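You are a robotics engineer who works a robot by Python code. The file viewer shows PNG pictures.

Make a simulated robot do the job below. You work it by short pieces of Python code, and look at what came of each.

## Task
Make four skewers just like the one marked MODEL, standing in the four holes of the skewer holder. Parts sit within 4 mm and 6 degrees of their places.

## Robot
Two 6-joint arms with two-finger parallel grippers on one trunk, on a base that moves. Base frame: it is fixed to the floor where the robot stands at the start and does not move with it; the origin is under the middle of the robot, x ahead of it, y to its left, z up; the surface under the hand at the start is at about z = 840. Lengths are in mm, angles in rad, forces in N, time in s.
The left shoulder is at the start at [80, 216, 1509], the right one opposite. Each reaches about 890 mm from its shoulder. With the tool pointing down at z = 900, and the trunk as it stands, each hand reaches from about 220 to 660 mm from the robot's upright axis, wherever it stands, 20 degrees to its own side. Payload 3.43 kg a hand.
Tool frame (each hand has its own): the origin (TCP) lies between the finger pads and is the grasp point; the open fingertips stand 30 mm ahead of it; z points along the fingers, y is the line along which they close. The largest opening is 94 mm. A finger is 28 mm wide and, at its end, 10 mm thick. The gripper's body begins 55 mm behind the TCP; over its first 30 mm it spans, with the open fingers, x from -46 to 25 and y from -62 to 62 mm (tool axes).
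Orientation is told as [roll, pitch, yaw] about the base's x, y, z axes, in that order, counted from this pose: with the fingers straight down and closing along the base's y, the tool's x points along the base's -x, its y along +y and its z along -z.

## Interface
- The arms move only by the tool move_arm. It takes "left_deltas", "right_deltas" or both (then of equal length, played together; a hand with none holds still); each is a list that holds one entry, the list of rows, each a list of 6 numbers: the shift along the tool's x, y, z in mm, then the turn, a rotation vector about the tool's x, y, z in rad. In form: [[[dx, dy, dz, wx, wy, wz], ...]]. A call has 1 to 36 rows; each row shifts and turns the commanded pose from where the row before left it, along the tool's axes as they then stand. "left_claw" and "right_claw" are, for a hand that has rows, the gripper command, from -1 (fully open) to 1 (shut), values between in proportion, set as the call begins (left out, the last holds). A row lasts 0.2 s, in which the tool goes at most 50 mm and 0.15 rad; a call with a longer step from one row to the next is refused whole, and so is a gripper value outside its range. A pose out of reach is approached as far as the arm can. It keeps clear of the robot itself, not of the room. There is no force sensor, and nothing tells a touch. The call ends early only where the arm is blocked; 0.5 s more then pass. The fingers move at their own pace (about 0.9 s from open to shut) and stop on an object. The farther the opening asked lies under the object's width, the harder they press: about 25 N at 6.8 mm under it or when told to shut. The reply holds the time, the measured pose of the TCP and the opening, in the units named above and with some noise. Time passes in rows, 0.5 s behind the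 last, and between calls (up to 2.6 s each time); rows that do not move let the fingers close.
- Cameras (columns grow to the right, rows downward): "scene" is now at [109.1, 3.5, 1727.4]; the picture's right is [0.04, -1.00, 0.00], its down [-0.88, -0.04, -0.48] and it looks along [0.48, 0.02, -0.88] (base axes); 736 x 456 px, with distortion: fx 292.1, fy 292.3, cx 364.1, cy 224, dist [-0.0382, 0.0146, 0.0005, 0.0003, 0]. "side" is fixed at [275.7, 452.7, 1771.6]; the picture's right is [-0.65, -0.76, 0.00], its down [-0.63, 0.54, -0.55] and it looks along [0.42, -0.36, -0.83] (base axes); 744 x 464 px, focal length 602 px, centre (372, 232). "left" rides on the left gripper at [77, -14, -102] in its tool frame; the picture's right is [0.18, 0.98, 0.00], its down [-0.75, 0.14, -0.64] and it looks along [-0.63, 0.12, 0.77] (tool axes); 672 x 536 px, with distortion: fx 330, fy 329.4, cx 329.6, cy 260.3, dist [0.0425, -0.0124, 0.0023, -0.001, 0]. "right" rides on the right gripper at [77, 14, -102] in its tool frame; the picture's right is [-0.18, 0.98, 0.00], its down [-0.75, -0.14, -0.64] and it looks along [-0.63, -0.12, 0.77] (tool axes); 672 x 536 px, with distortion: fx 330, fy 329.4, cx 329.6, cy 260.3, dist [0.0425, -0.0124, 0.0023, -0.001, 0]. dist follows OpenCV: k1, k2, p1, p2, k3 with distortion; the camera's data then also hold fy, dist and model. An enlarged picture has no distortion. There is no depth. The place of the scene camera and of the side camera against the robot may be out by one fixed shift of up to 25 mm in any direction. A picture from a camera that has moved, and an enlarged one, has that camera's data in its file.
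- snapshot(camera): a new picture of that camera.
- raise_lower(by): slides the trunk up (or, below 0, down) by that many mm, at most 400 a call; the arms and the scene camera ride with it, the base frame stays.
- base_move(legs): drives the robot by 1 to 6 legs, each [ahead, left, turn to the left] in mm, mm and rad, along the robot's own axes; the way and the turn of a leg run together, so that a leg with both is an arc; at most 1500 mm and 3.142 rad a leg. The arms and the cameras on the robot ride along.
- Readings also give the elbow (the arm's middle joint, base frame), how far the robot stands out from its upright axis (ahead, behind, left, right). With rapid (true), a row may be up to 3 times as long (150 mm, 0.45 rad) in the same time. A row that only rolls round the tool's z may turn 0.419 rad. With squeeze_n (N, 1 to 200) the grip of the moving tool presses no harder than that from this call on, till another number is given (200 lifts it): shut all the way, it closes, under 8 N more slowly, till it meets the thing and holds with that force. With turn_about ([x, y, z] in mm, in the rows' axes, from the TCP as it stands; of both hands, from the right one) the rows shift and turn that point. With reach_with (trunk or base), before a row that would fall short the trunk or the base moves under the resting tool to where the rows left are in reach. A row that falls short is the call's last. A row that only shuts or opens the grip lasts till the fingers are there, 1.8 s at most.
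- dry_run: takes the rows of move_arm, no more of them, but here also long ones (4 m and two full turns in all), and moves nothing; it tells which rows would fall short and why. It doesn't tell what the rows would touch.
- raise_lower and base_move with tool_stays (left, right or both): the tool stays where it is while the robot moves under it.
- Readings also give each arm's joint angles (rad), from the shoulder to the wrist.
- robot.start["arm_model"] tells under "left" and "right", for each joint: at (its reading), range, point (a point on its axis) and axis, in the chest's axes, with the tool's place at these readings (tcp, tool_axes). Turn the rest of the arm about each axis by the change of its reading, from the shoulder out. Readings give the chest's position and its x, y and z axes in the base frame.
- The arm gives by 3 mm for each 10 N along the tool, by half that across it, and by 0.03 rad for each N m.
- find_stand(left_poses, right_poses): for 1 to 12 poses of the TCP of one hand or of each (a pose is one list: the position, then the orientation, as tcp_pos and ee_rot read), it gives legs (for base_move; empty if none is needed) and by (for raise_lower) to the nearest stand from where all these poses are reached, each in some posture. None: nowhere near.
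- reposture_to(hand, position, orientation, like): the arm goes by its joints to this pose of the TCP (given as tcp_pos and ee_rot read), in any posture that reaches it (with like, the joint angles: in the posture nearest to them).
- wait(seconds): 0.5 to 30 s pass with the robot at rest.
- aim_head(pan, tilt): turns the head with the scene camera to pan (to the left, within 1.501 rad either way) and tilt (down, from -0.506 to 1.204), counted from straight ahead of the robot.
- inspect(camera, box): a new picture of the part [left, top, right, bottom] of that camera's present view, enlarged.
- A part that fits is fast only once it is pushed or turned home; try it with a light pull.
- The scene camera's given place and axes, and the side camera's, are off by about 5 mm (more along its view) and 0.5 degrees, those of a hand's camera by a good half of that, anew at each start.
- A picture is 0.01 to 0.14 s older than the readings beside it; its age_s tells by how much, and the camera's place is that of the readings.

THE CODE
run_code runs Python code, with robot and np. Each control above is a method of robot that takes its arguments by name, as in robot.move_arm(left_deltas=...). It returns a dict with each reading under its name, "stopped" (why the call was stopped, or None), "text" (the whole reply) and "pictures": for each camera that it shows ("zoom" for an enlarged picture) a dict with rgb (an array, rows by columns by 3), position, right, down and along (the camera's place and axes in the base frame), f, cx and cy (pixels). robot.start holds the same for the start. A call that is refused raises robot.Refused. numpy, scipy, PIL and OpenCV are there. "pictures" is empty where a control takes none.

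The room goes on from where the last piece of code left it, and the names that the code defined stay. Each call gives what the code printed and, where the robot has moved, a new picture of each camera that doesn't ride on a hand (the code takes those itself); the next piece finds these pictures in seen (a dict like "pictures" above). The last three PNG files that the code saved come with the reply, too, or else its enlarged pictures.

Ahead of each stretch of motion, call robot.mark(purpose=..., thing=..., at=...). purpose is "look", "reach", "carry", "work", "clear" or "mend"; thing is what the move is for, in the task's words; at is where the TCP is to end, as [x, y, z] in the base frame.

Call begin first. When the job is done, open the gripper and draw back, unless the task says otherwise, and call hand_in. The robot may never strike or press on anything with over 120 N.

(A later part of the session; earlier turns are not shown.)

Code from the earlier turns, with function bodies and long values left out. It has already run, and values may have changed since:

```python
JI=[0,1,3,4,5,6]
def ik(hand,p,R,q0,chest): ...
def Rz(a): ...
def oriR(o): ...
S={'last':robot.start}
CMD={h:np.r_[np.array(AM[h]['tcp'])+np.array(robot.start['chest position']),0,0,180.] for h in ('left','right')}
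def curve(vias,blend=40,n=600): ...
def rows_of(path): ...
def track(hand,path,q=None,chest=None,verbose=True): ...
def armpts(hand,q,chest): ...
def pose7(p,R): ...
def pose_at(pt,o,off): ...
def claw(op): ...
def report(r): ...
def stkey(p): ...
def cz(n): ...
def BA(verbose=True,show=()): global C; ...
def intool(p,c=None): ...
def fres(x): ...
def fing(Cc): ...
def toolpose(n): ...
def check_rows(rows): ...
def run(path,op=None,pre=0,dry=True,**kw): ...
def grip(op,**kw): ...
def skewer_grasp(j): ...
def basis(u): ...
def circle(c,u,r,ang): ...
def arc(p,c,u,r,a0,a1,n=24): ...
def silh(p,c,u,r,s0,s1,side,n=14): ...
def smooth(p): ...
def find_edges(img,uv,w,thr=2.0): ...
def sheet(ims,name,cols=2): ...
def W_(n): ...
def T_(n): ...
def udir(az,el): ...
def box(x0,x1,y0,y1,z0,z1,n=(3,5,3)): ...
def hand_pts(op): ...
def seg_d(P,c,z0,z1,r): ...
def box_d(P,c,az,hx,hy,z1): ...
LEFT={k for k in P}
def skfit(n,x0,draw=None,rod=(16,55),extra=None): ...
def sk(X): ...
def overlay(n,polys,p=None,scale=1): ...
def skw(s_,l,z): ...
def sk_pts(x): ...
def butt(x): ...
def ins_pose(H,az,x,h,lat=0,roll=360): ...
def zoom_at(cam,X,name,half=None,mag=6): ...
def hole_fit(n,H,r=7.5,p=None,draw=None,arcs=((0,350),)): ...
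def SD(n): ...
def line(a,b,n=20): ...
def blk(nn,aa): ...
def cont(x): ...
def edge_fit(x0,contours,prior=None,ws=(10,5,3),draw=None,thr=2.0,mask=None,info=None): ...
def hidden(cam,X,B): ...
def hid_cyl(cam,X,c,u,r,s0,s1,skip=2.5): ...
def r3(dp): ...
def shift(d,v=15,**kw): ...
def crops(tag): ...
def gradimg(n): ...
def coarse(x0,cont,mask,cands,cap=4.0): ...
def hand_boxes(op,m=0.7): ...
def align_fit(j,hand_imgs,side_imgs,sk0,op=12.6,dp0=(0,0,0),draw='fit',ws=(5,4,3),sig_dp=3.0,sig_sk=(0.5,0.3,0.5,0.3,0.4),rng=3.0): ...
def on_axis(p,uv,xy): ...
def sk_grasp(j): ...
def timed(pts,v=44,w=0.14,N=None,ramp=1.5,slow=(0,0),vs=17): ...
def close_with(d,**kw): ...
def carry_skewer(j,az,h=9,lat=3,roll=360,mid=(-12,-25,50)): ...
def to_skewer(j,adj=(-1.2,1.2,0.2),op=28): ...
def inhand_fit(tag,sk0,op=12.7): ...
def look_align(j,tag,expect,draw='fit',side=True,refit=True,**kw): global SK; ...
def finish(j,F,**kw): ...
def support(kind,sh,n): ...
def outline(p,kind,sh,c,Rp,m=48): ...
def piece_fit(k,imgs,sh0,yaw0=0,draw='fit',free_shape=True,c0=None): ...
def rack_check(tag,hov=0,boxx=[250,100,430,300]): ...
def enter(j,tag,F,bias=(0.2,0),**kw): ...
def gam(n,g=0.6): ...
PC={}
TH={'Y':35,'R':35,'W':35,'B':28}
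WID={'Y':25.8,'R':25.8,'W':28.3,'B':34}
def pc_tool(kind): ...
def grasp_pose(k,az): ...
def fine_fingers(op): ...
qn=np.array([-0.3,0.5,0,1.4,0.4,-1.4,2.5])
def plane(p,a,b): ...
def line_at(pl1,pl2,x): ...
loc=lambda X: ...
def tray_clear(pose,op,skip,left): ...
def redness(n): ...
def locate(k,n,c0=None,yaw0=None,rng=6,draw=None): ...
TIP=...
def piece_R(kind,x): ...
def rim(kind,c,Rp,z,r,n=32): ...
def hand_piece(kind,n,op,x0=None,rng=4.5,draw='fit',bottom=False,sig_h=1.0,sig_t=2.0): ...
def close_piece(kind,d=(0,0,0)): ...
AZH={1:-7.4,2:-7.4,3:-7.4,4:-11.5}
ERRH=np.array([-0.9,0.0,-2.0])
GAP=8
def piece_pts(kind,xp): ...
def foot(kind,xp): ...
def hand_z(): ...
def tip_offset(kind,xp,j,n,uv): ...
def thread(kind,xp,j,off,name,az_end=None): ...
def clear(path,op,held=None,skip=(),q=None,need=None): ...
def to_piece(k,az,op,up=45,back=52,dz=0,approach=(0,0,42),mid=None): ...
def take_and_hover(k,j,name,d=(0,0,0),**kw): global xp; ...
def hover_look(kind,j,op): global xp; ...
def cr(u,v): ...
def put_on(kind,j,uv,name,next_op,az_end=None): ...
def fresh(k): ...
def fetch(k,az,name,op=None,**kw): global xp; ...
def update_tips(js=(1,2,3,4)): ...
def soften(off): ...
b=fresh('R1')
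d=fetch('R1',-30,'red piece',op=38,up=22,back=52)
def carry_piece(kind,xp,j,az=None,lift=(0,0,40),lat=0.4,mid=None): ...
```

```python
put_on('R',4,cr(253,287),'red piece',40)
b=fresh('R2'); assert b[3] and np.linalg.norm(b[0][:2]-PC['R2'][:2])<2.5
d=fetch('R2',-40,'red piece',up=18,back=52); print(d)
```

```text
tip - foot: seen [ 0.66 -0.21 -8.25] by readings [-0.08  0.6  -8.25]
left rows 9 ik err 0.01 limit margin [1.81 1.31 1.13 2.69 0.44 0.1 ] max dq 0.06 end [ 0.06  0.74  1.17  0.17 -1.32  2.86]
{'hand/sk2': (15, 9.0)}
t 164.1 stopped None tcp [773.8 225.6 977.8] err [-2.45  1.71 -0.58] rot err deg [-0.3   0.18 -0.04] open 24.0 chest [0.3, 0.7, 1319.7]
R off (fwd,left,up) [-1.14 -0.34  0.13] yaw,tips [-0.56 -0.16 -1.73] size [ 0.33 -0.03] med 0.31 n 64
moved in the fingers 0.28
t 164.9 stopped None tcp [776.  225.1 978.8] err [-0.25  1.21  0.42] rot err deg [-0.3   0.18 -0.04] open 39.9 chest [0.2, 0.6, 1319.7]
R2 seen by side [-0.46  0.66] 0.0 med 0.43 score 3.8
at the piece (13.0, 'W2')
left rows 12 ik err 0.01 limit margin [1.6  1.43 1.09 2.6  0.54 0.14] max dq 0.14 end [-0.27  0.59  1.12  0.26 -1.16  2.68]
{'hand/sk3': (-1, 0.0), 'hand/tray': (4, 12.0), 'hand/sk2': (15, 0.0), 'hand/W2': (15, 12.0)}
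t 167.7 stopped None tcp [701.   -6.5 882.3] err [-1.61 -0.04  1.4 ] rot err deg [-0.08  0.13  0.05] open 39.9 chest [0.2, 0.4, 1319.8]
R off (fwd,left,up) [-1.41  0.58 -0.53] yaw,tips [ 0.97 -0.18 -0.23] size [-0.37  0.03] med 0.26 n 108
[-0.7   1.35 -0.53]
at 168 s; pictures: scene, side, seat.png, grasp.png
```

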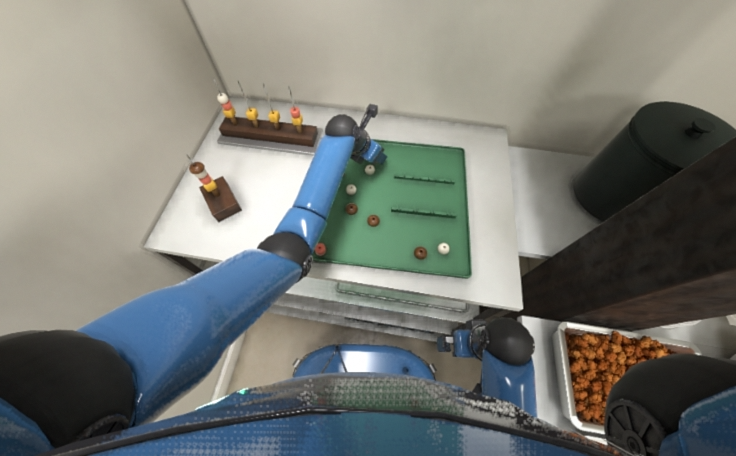

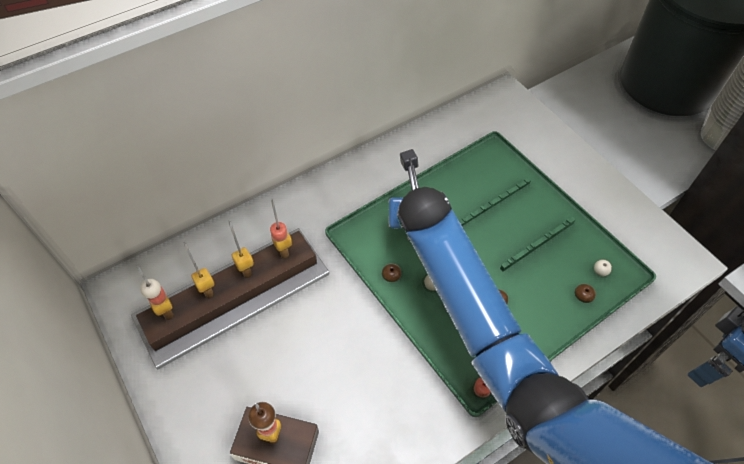

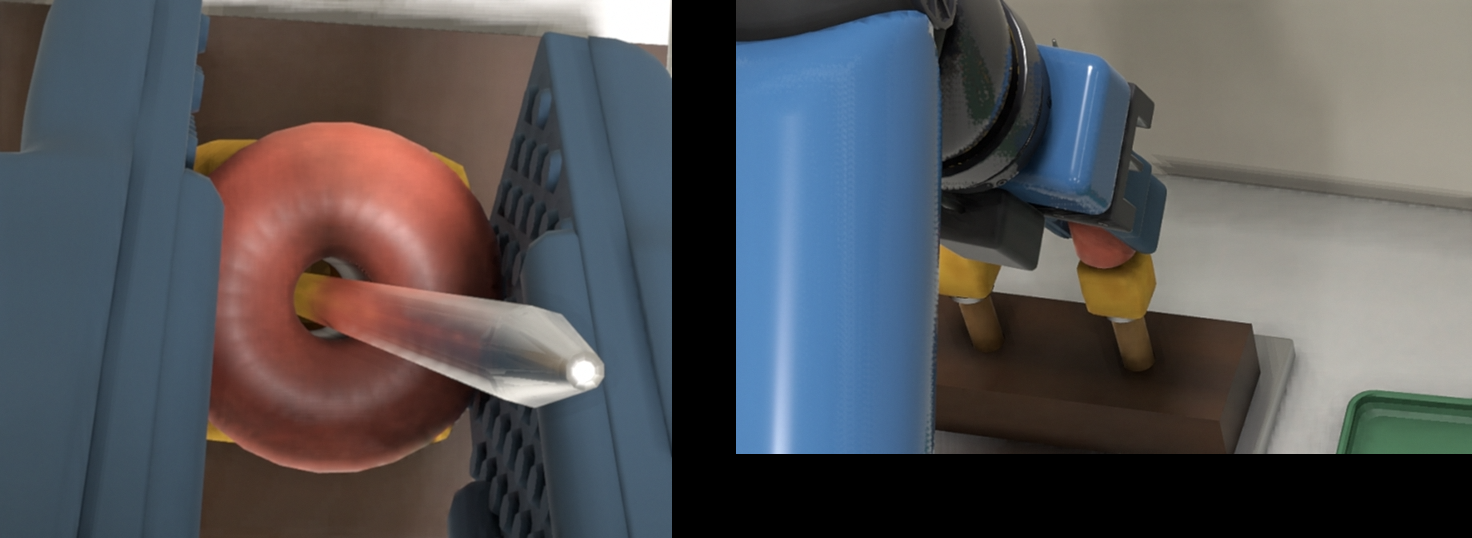

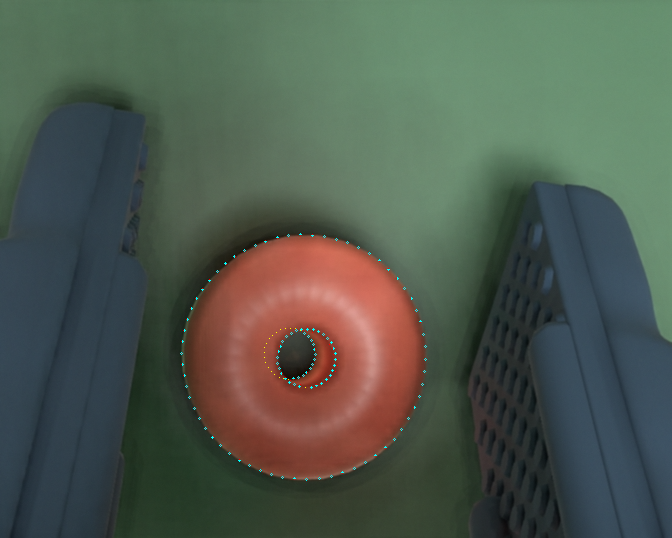

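```python
def grasp_pose(k,az): return pose_at(PC[k]-0.7*udir(az,0),[az,TH[k[0]],0],pc_tool(k[0]))
update_tips((2,3,4))
take_and_hover('R2',3,'red piece',az=-8.5,mid=np.array([700,130,1020,-22,35,0.]))
```

```text
tip 2 match 0.95 [-0.48 -0.45]; tip 3 match 0.96 [-0.82 -0.23]; tip 4 match 0.89 [-0.67 -0.26]; 
t 168.8 stopped None tcp [701.3  -6.5 882.6] err [-1.31 -0.04  1.7 ] rot err deg [-0.08  0.2  -0.04] open 25.5 chest [0.2, 0.5, 1319.7]
R off (fwd,left,up) [-1.51 -0.06 -0.39] yaw,tips [ 1.42 -0.06 -1.22] size [-0.13 -0.1 ] med 0.35 n 81
left rows 14 ik err 0.01 limit margin [1.6  1.27 0.98 2.6  0.34 0.11] max dq 0.13 end [ 0.16  0.89  1.23  0.17 -1.53  2.88]
{'held/tray': (-6, 0.0), 'held/sk2': (2, 14.0), 'hand/tray': (4, 0.0), 'hand/sk2': (16, 14.0), 'hand/W2': (16, 0.0), 'held/W2': (23, 0.0), 'hand/sk3': (26, 9.0), 'held/sk3': (35, 9.7)}
t 171.9 stopped None tcp [ 785.1  292.  1088.3] err [ 0.71 -1.    1.21] rot err deg [-0.14 -0.28 -0.37] open 25.5 chest [0.2, 0.6, 1319.7]
R off (fwd,left,up) [-1.48 -0.07 -0.77] yaw,tips [ 1.34 -0.01 -0.95] size [-0.11 -0.04] med 0.39 n 80
tip expected at [296.04 310.98]
at 172 s; pictures: scene, side, hov.png
```

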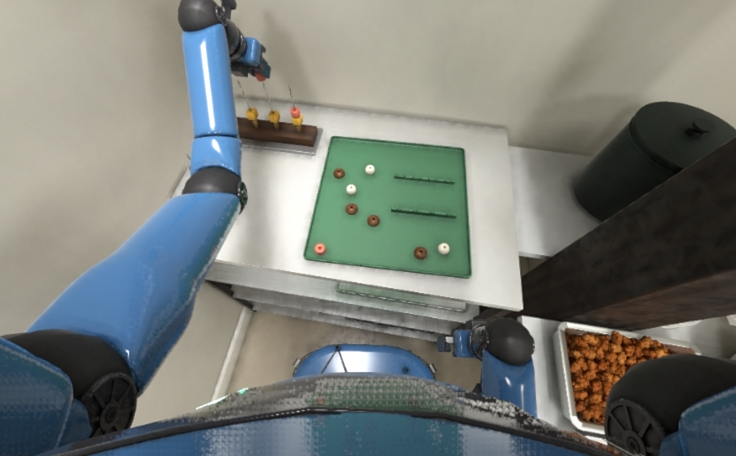

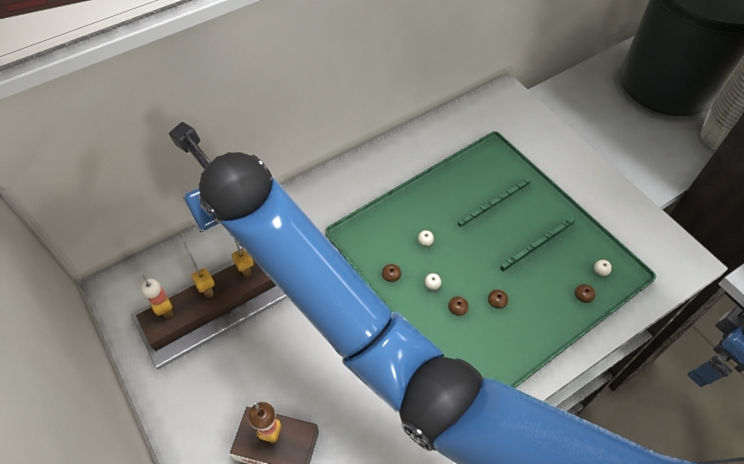

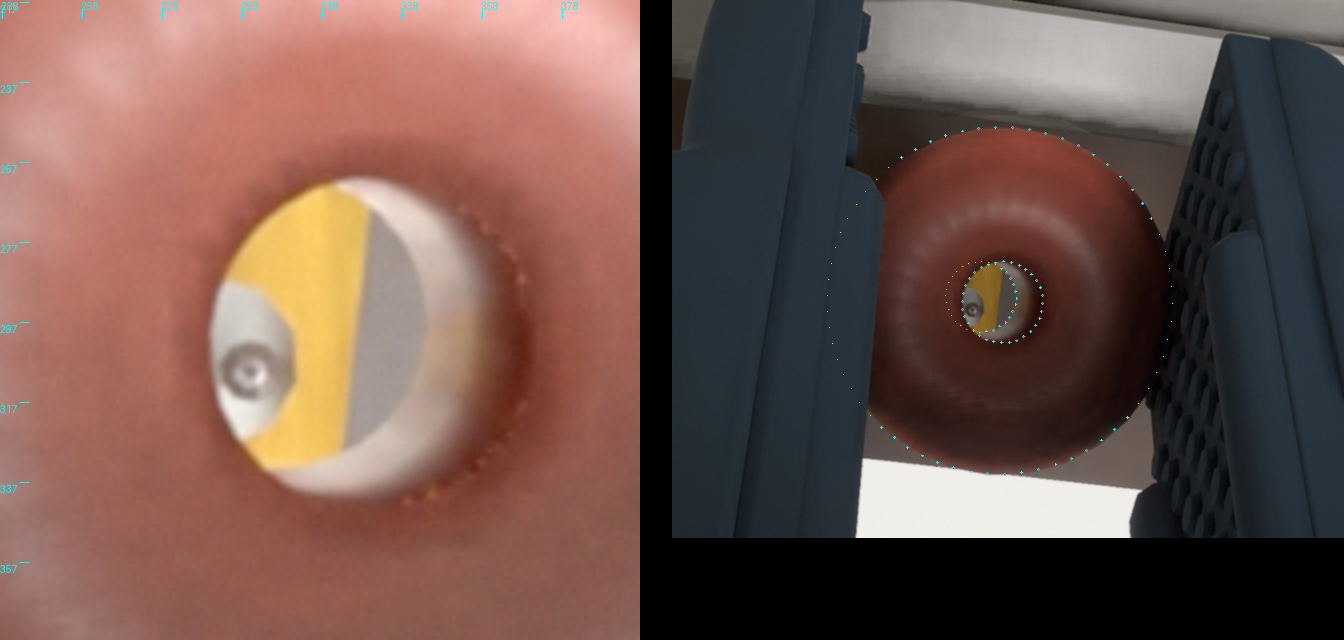

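```python
put_on('R',3,cr(250,371),'red piece',37)
b=fresh('R4'); assert b[3] and np.linalg.norm(b[0][:2]-PC['R4'][:2])<2.5
PC['R4'][:2]=(PC['R4'][:2]+b[0][:2])/2; chest=np.array(S['last']['chest position']); opts=[]
for az in (-32,-36,-40,-45,-50):
    g=grasp_pose('R4',az)+[0,0,1,0,0,0]; q,e=ik('left',g[:3],oriR(g[3:]),qn,chest); print(az,q[JI],tray_clear(g,37,'R4',LEFT))
```

```text
tip - foot: seen [-1.24 -0.03 -8.76] by readings [-1.38  0.34 -8.76]
left rows 9 ik err 0.01 limit margin [1.71 1.27 1.06 2.68 0.48 0.12] max dq 0.06 end [ 0.16  0.78  1.09  0.18 -1.29  2.84]
{'hand/sk1': (19, 8.0), 'hand/sk3': (20, 9.0)}
t 174.1 stopped None tcp [783.4 293.4 978.2] err [-0.68  0.26 -0.13] rot err deg [-0.14 -0.28 -0.37] open 25.5 chest [0.2, 0.7, 1319.7]
R off (fwd,left,up) [-1.66 -0.19 -0.8 ] yaw,tips [ 1.33  1.21 -1.04] size [ 0.01 -0.03] med 0.35 n 65
moved in the fingers 0.22
t 174.9 stopped None tcp [783.6 293.4 977.8] err [-0.48  0.26 -0.53] rot err deg [-0.14 -0.28 -0.37] open 36.6 chest [0.2, 0.6, 1319.7]
R4 seen by side [-0.79  0.68] 0.0 med 0.09 score 2.6
-32 [-0.13 -0.36  2.3   0.25 -1.38  2.74] (5.9, 'rim')
-36 [-0.09 -0.34  2.29  0.3  -1.41  2.64] (5.2, 'rim')
-40 [-0.06 -0.33  2.28  0.35 -1.45  2.55] (3.9, 'rim')
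-45 [-0.03 -0.31  2.27  0.41 -1.49  2.45] (2.6, 'rim')
-50 [ 0.01 -0.28  2.25  0.46 -1.54  2.35] (1.0, 'rim')
at 175 s; pictures: scene, side, seat.png
```

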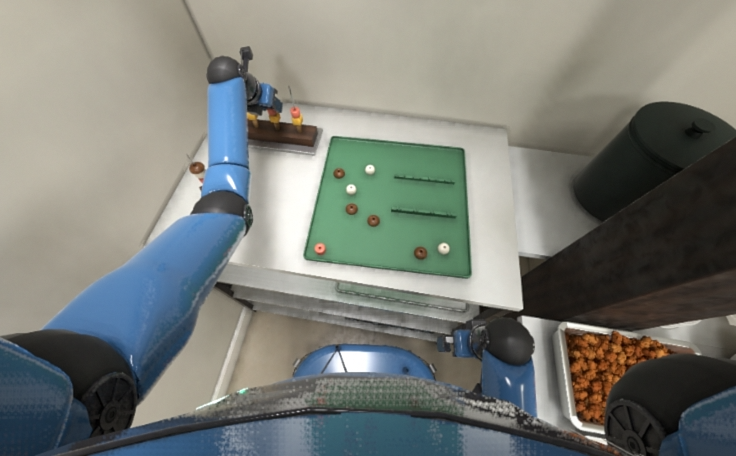

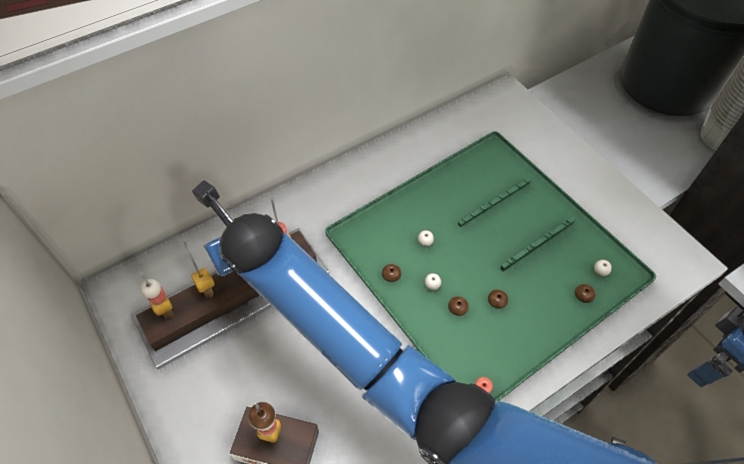

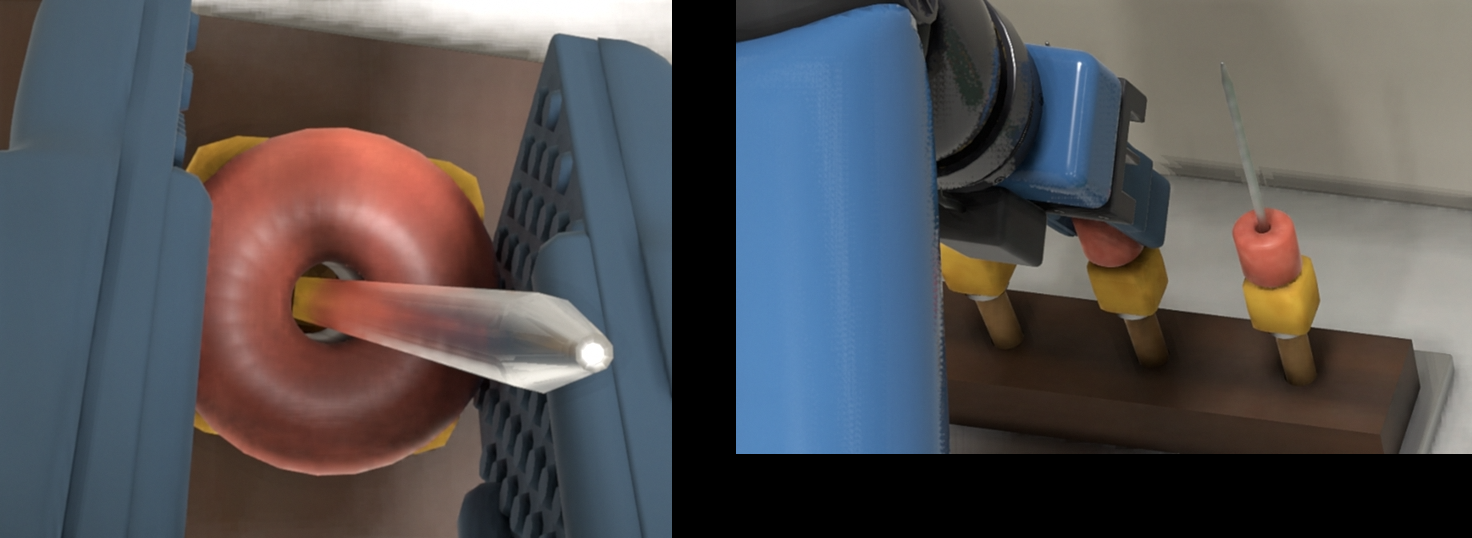

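```python
d=fetch('R4',-32,'red piece',op=37,up=25,back=52,dz=1.5); print(d)
```

```text
at the piece (6.1, 'rim')
left rows 15 ik err 0.02 limit margin [1.69 0.8  0.17 2.6  0.35 0.16] max dq 0.19 end [-0.13 -0.35  2.3   0.24 -1.39  2.74]
{'hand/sk2': (-2, 1.3), 'hand/tray': (6, 15.0), 'hand/sk3': (15, 0.0), 'hand/sk1': (19, 0.0)}
t 178.3 stopped None tcp [394.6 127.1 880.7] err [-1.82  1.65 -1.7 ] rot err deg [ 0.02  0.12 -0.21] open 36.6 chest [-1.5, 0.8, 1320.4]
R off (fwd,left,up) [ 1.59  0.66 -0.01] yaw,tips [-0.21  0.04  0.58] size [-1.06  0.26] med 0.39 n 108
[ 1.7  -0.29 -0.01]
at 178 s; pictures: scene, side, grasp.png
```

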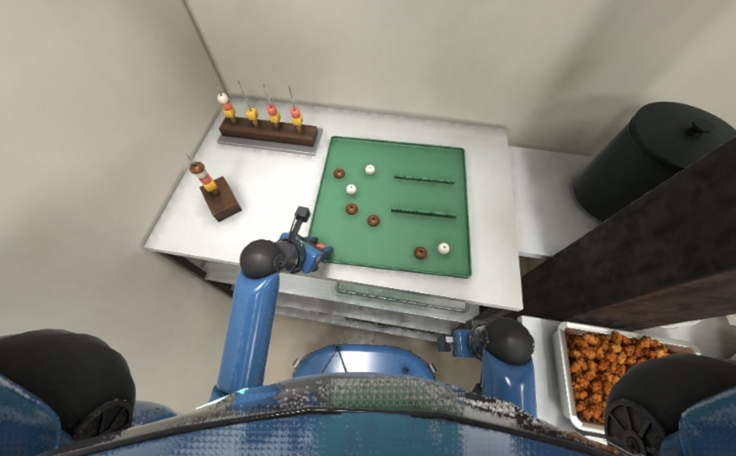

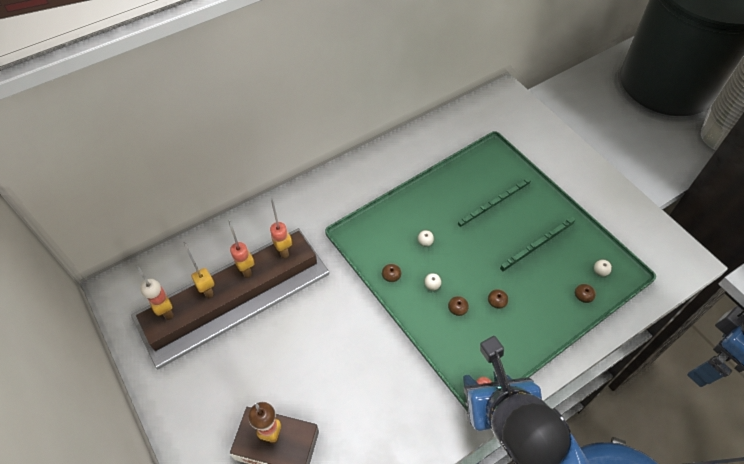

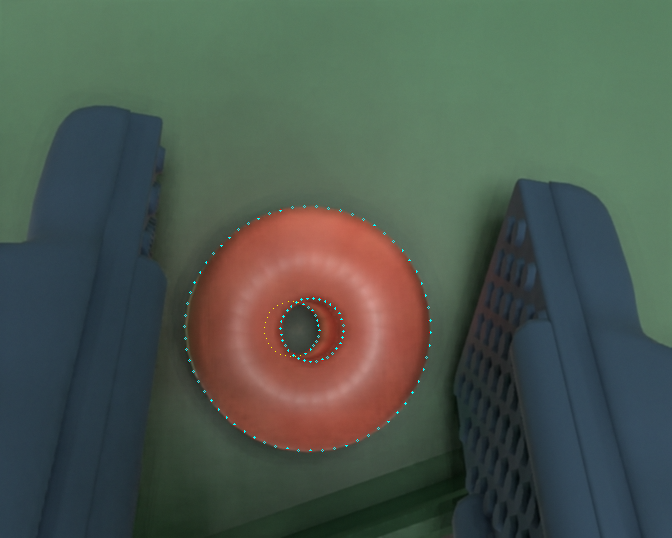

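```python
update_tips((2,3,4))
take_and_hover('R4',2,'red piece',lift=(8,0,38))
```

```text
tip 2 match 0.97 [-0.48 -0.45]; tip 3 match 0.91 [-0.82 -0.23]; tip 4 match 0.87 [-0.67 -0.26]; 
t 178.8 stopped None tcp [395.6 125.1 881.6] err [-0.82 -0.35 -0.8 ] rot err deg [ 0.02  0.12 -0.21] open 25.4 chest [-1.1, 0.8, 1320.3]
R off (fwd,left,up) [ 0.75 -0.03  0.1 ] yaw,tips [ 0.02 -0.34  0.76] size [-0.65  0.28] med 0.43 n 80
left rows 16 ik err 0.02 limit margin [1.6  0.8  0.21 2.57 0.22 0.19] max dq 0.18 end [ 0.26  0.96  1.08  0.22 -1.47  2.79]
{'held/tray': (-4, 0.0), 'held/sk1': (2, 16.0), 'hand/tray': (6, 0.0), 'hand/sk1': (16, 16.0)}
t 182.6 stopped None tcp [ 790.7  362.2 1085.6] err [-0.67 -0.02 -1.  ] rot err deg [0.17 0.2  0.07] open 25.2 chest [-1.0, 0.9, 1320.4]
R off (fwd,left,up) [ 0.82 -0.02 -0.48] yaw,tips [-0.09 -0.18 -0.63] size [-0.35 -0.02] med 0.35 n 78
tip expected at [305.86 276.22]
at 183 s; pictures: scene, side, hov.png
```

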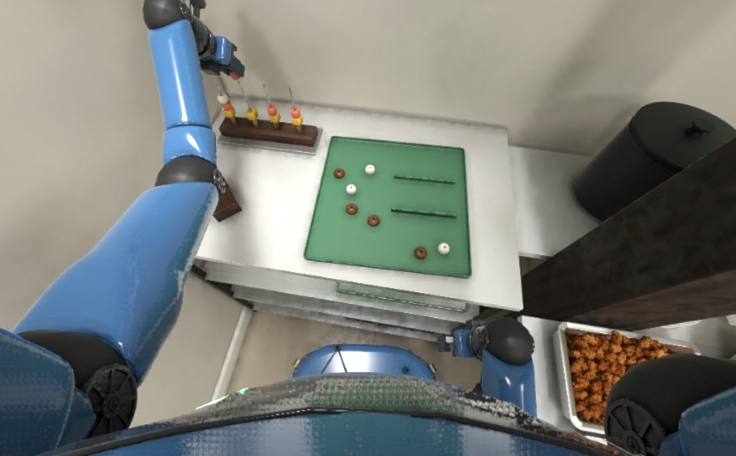

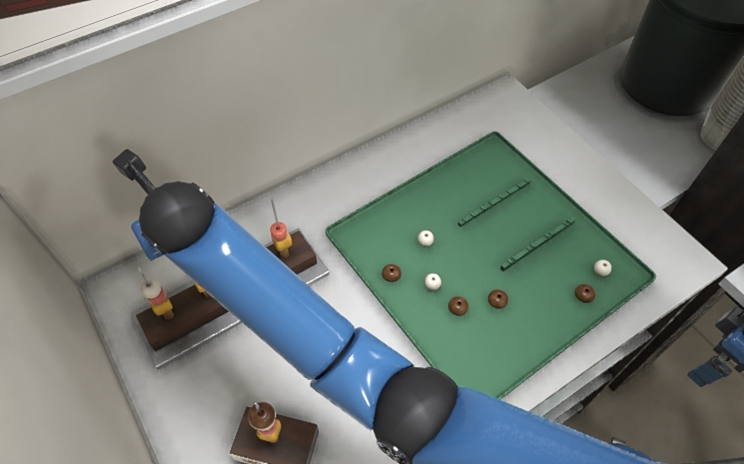

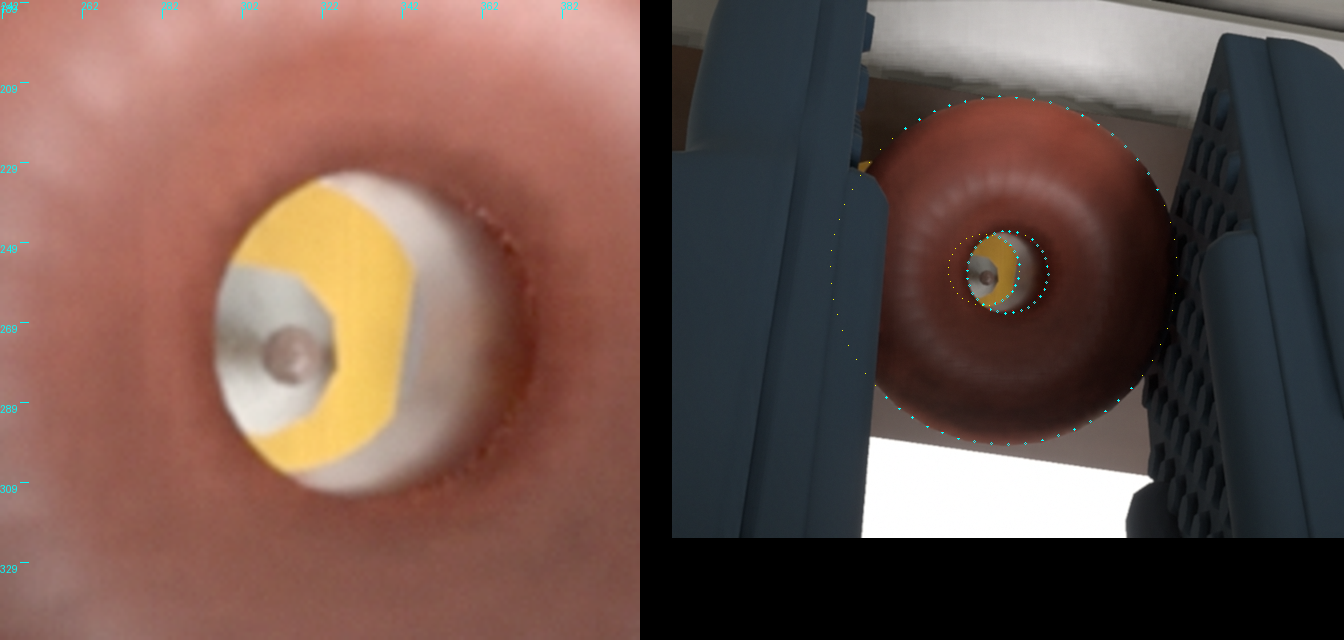

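```python
put_on('R',2,cr(292,356),'red piece',42)
b=fresh('W3'); assert b[3] and np.linalg.norm(b[0][:2]-PC['W3'][:2])<2.5
d=fetch('W3',-36,'white piece',up=30,back=55); print(d)
```

```text
tip - foot: seen [-0.75 -0.86 -6.87] by readings [-0.64 -0.08 -6.87]
left rows 9 ik err 0.01 limit margin [1.6  1.21 0.9  2.63 0.53 0.21] max dq 0.06 end [ 0.26  0.86  0.93  0.23 -1.23  2.73]
{'hand/sk0': (20, 9.0), 'hand/sk2': (20, 9.0)}
t 184.7 stopped None tcp [790.7 362.5 979.3] err [-0.47  0.5  -0.43] rot err deg [ 0.07 -0.19 -0.02] open 25.2 chest [-1.0, -0.2, 1321.0]
R off (fwd,left,up) [ 0.91 -0.46 -0.65] yaw,tips [ 1.17 -0.85 -3.36] size [-0.08 -0.11] med 0.29 n 64
moved in the fingers 0.48
t 185.2 stopped None tcp [790.8 362.5 978.9] err [-0.37  0.5  -0.83] rot err deg [ 0.07 -0.19 -0.02] open 42.2 chest [-1.0, -0.2, 1321.0]
W3 seen by side [-0.5   0.33] 0.0 med 0.42 score 4.6
at the piece (13.0, 'B2')
left rows 15 ik err 0.02 limit margin [1.58 1.3  0.75 2.6  0.46 0.23] max dq 0.17 end [-0.21  0.19  1.73  0.24 -1.36  2.74]
{'hand/sk1': (1, 1.3), 'hand/tray': (4, 15.0), 'hand/sk0': (12, 1.7), 'hand/sk2': (13, 0.0), 'hand/B2': (15, 15.0), 'hand/B1': (19, 15.0)}
t 188.7 stopped None tcp [579.6  58.5 880.6] err [-1.5   0.15 -0.  ] rot err deg [ 0.03 -0.03  0.07] open 42.2 chest [-1.2, -0.4, 1321.0]
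W off (fwd,left,up) [ 0.12  0.63 -0.29] yaw,tips [0.55 0.08 1.41] size [-0.57  0.25] med 0.32 n 107
[ 0.47  0.44 -0.29]
at 189 s; pictures: scene, side, seat.png, grasp.png
```

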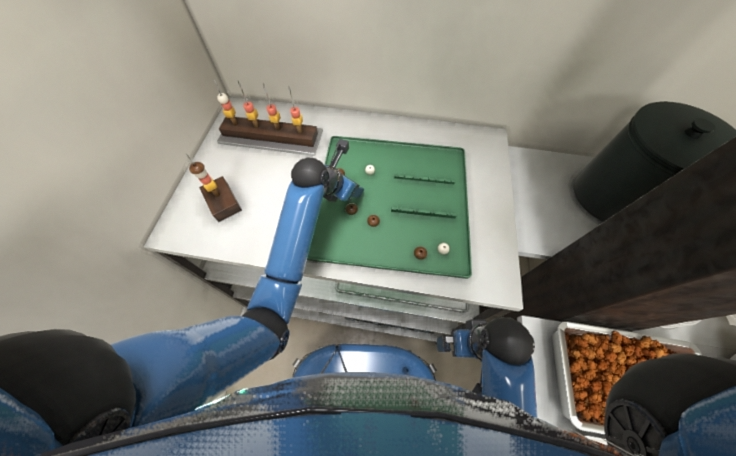

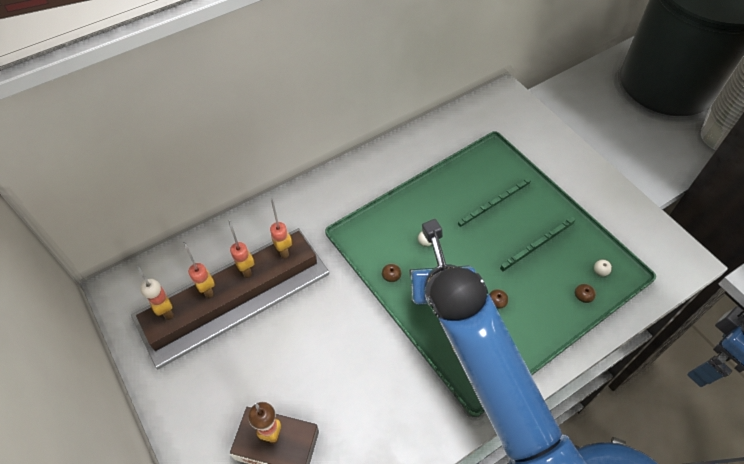

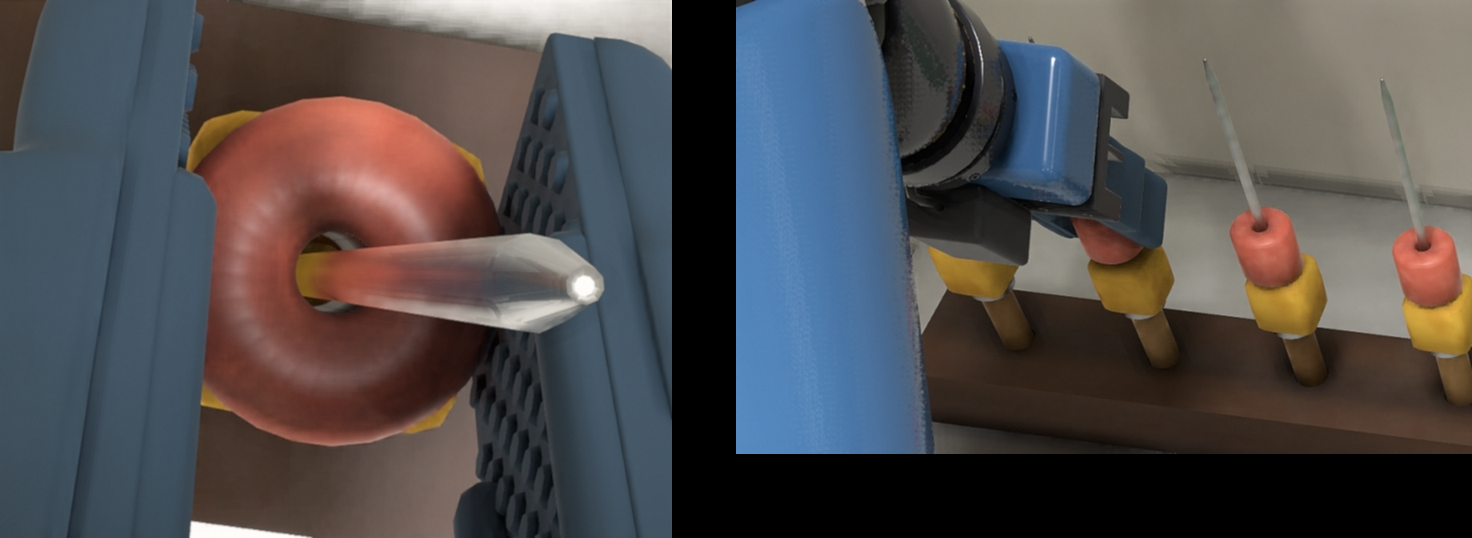

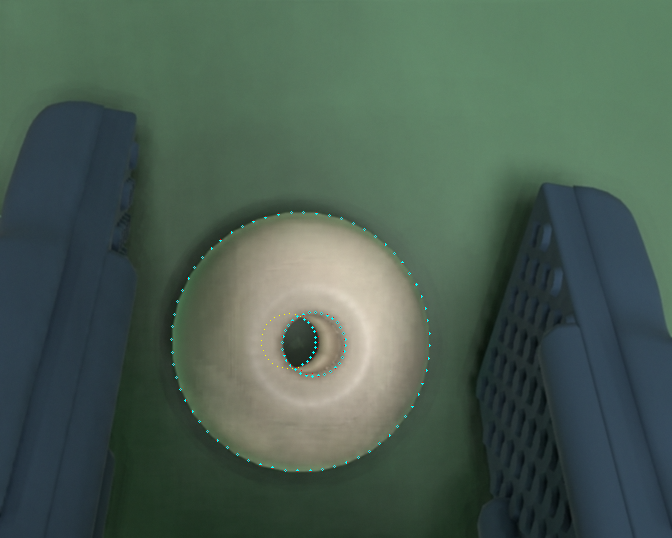

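```python
update_tips((2,3,4))
take_and_hover('W3',2,'white piece',lat=0.6)
```

```text
tip 2 match 0.73 [-0.48 -0.45]; tip 3 match 0.92 [-0.82 -0.23]; tip 4 match 0.87 [-0.67 -0.26]; 
t 190.0 stopped None tcp [579.9  58.5 880.7] err [-1.2   0.15  0.1 ] rot err deg [ 0.03 -0.03  0.07] open 28.4 chest [-1.2, -0.3, 1321.0]
W off (fwd,left,up) [ 0.15 -0.06 -0.34] yaw,tips [-0.21 -0.08 -0.93] size [-0.27 -0.05] med 0.48 n 88
left rows 14 ik err 0.01 limit margin [1.6  1.2  0.75 2.61 0.34 0.2 ] max dq 0.17 end [ 0.27  0.96  1.08  0.22 -1.47  2.79]
{'held/tray': (-8, 0.0), 'held/sk1': (0, 14.0), 'hand/tray': (4, 0.0), 'hand/B2': (16, 0.0), 'hand/sk1': (17, 14.0), 'hand/B1': (26, 0.0), 'held/B2': (27, 0.0), 'held/B1': (38, 2.7), 'hand/sk2': (40, 10.3)}
t 193.0 stopped None tcp [ 792.6  363.1 1086.5] err [ 0.51  0.4  -0.24] rot err deg [-0.13 -0.28 -0.26] open 28.4 chest [-1.1, -0.3, 1321.0]
W off (fwd,left,up) [ 0.18 -0.07 -0.57] yaw,tips [-0.34 -0.12 -0.94] size [-0.09 -0.03] med 0.50 n 89
tip expected at [310.3 286.6]
at 193 s; pictures: scene, side, hov.png
```

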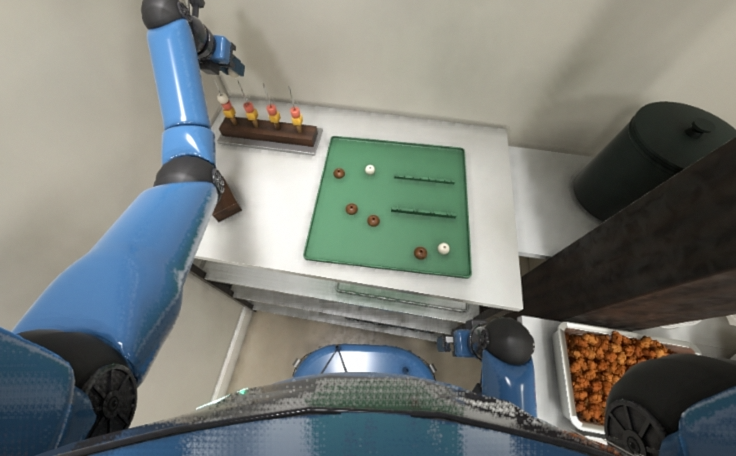

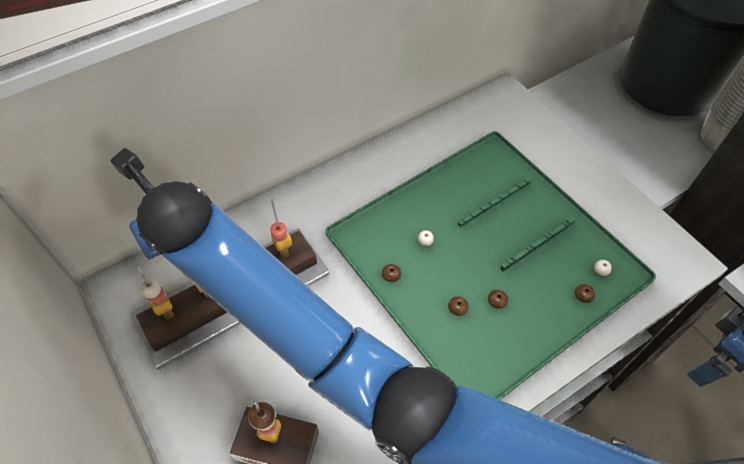

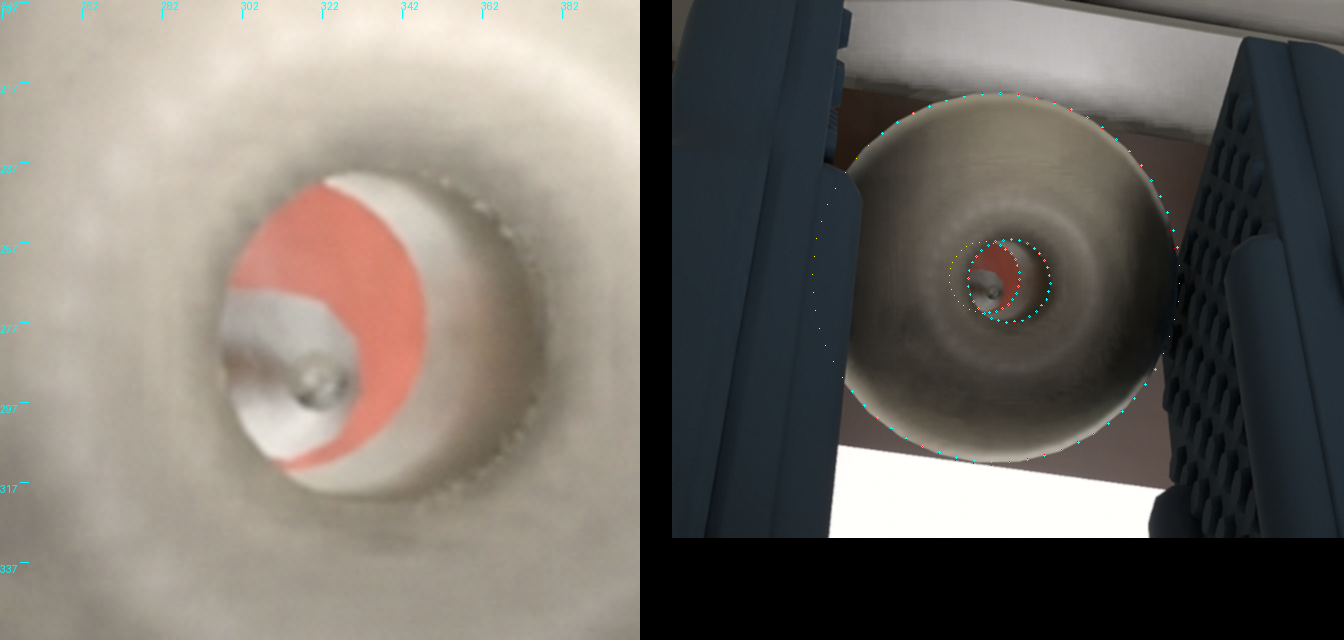

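```python
put_on('W',2,cr(318,382),'white piece',42)
b=fresh('W2'); assert b[3] and np.linalg.norm(b[0][:2]-PC['W2'][:2])<2.5
d=fetch('W2',-38,'white piece',up=25,back=57); print(d)
```

```text
tip - foot: seen [-1.33 -1.6  -8.58] by readings [-0.85 -0.62 -8.58]
left rows 8 ik err 0.01 limit margin [1.6  1.2  0.93 2.63 0.54 0.21] max dq 0.06 end [ 0.26  0.88  0.97  0.23 -1.28  2.75]
{'hand/sk0': (19, 8.0), 'hand/sk2': (26, 8.0)}
t 194.9 stopped None tcp [791.6 361.2 998.3] err [ 0.18 -0.74 -1.86] rot err deg [-0.22 -0.27 -0.33] open 28.4 chest [-1.0, -0.2, 1321.0]
W off (fwd,left,up) [ 0.18  0.11 -0.56] yaw,tips [-2.21  0.25 -0.19] size [ 0.07 -0.08] med 0.30 n 73
moved in the fingers 0.17
t 195.7 stopped None tcp [792.  361.3 998.4] err [ 0.58 -0.64 -1.76] rot err deg [-0.24 -0.38 -0.33] open 42.3 chest [-1.1, -0.2, 1321.0]
W2 seen by side [-0.32  0.56] 0.0 med 0.35 score 4.6
at the piece (30.7, 'bar1')
left rows 15 ik err 0.02 limit margin [1.57 1.29 0.93 2.61 0.49 0.23] max dq 0.16 end [-0.28  0.43  1.39  0.23 -1.25  2.74]
{'hand/sk1': (1, 1.3), 'hand/tray': (4, 15.0), 'hand/sk0': (12, 0.0), 'hand/sk2': (20, 0.0), 'hand/sk3': (25, 7.0), 'hand/B1': (37, 15.0)}
t 199.1 stopped None tcp [651.7   7.7 879. ] err [-1.55  0.73 -1.6 ] rot err deg [-0.04  0.02 -0.23] open 42.3 chest [-1.1, -0.5, 1321.0]
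W off (fwd,left,up) [-0.7   0.92 -0.35] yaw,tips [-1.67 -0.01 -2.31] size [-0.17 -0.23] med 0.32 n 113
[ 0.01  1.16 -0.35]
at 199 s; pictures: scene, side, seat.png, grasp.png
```

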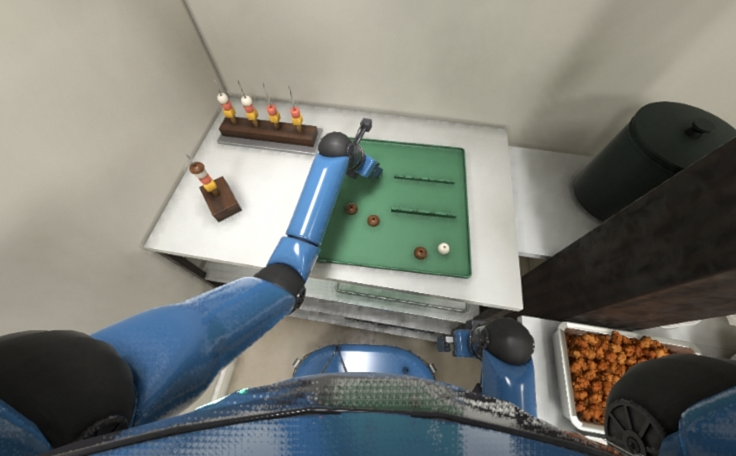

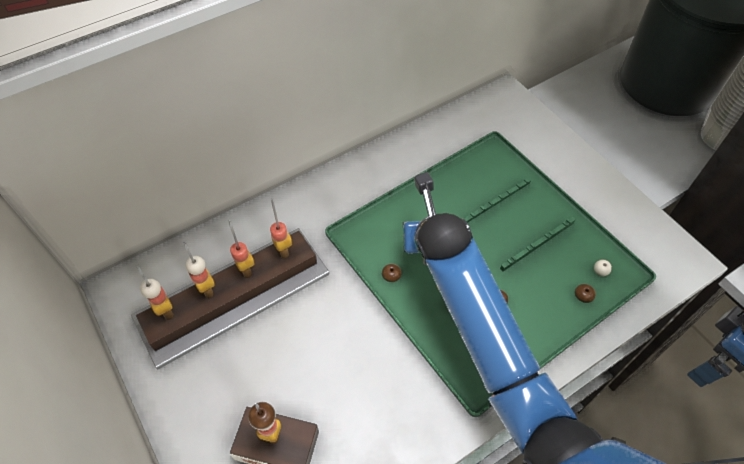

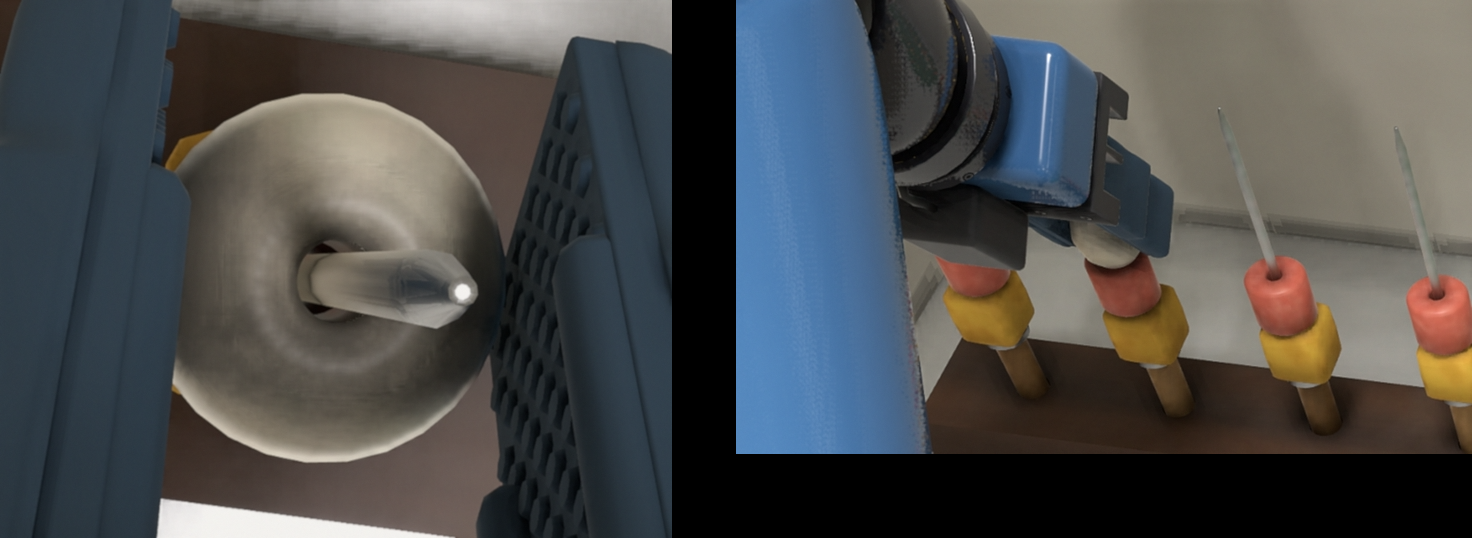

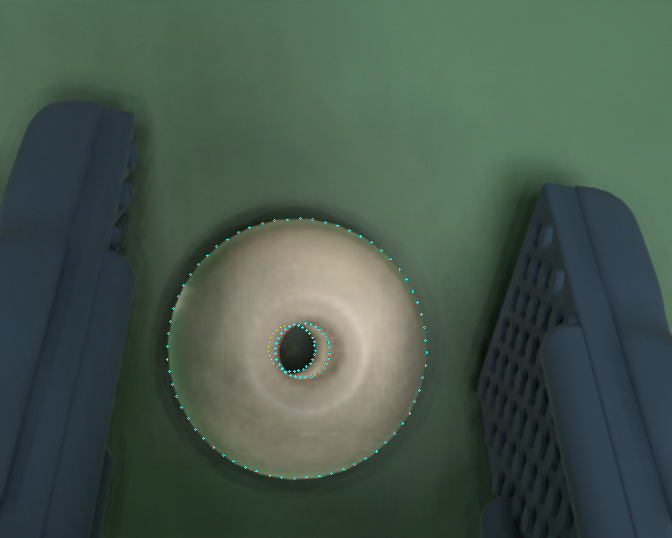

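```python
update_tips((3,4))
take_and_hover('W2',3,'white piece',az=-8.5,lat=0.6,mid=np.array([690,140,1020,-22,35,0.]))
```

```text
tip 3 match 0.91 [-0.82 -0.23]; tip 4 match 0.85 [-0.67 -0.26]; 
t 200.2 stopped None tcp [651.9   7.7 879.3] err [-1.35  0.73 -1.3 ] rot err deg [-0.04  0.02 -0.23] open 27.9 chest [-1.1, -0.4, 1321.0]
W off (fwd,left,up) [-0.73 -0.    0.03] yaw,tips [-0.3   0.23  1.86] size [-0.18  0.34] med 0.48 n 84
left rows 13 ik err 0.01 limit margin [1.59 1.27 0.94 2.63 0.34 0.11] max dq 0.14 end [ 0.16  0.89  1.22  0.18 -1.52  2.88]
{'held/tray': (-7, 0.0), 'held/sk2': (0, 13.0), 'hand/tray': (4, 0.0), 'hand/sk2': (17, 13.0), 'hand/sk3': (32, 8.3), 'held/sk3': (38, 9.0), 'hand/B1': (40, 0.0)}
t 203.3 stopped None tcp [ 784.6  292.3 1087. ] err [ 0.99 -0.32  0.64] rot err deg [-0.09  0.06 -0.08] open 27.9 chest [-1.2, -0.2, 1321.0]
W off (fwd,left,up) [-0.72  0.1  -0.12] yaw,tips [-0.44 -0.26  0.42] size [-0.11 -0.05] med 0.32 n 82
tip expected at [296.4  298.72]
at 203 s; pictures: scene, side, hov.png
```

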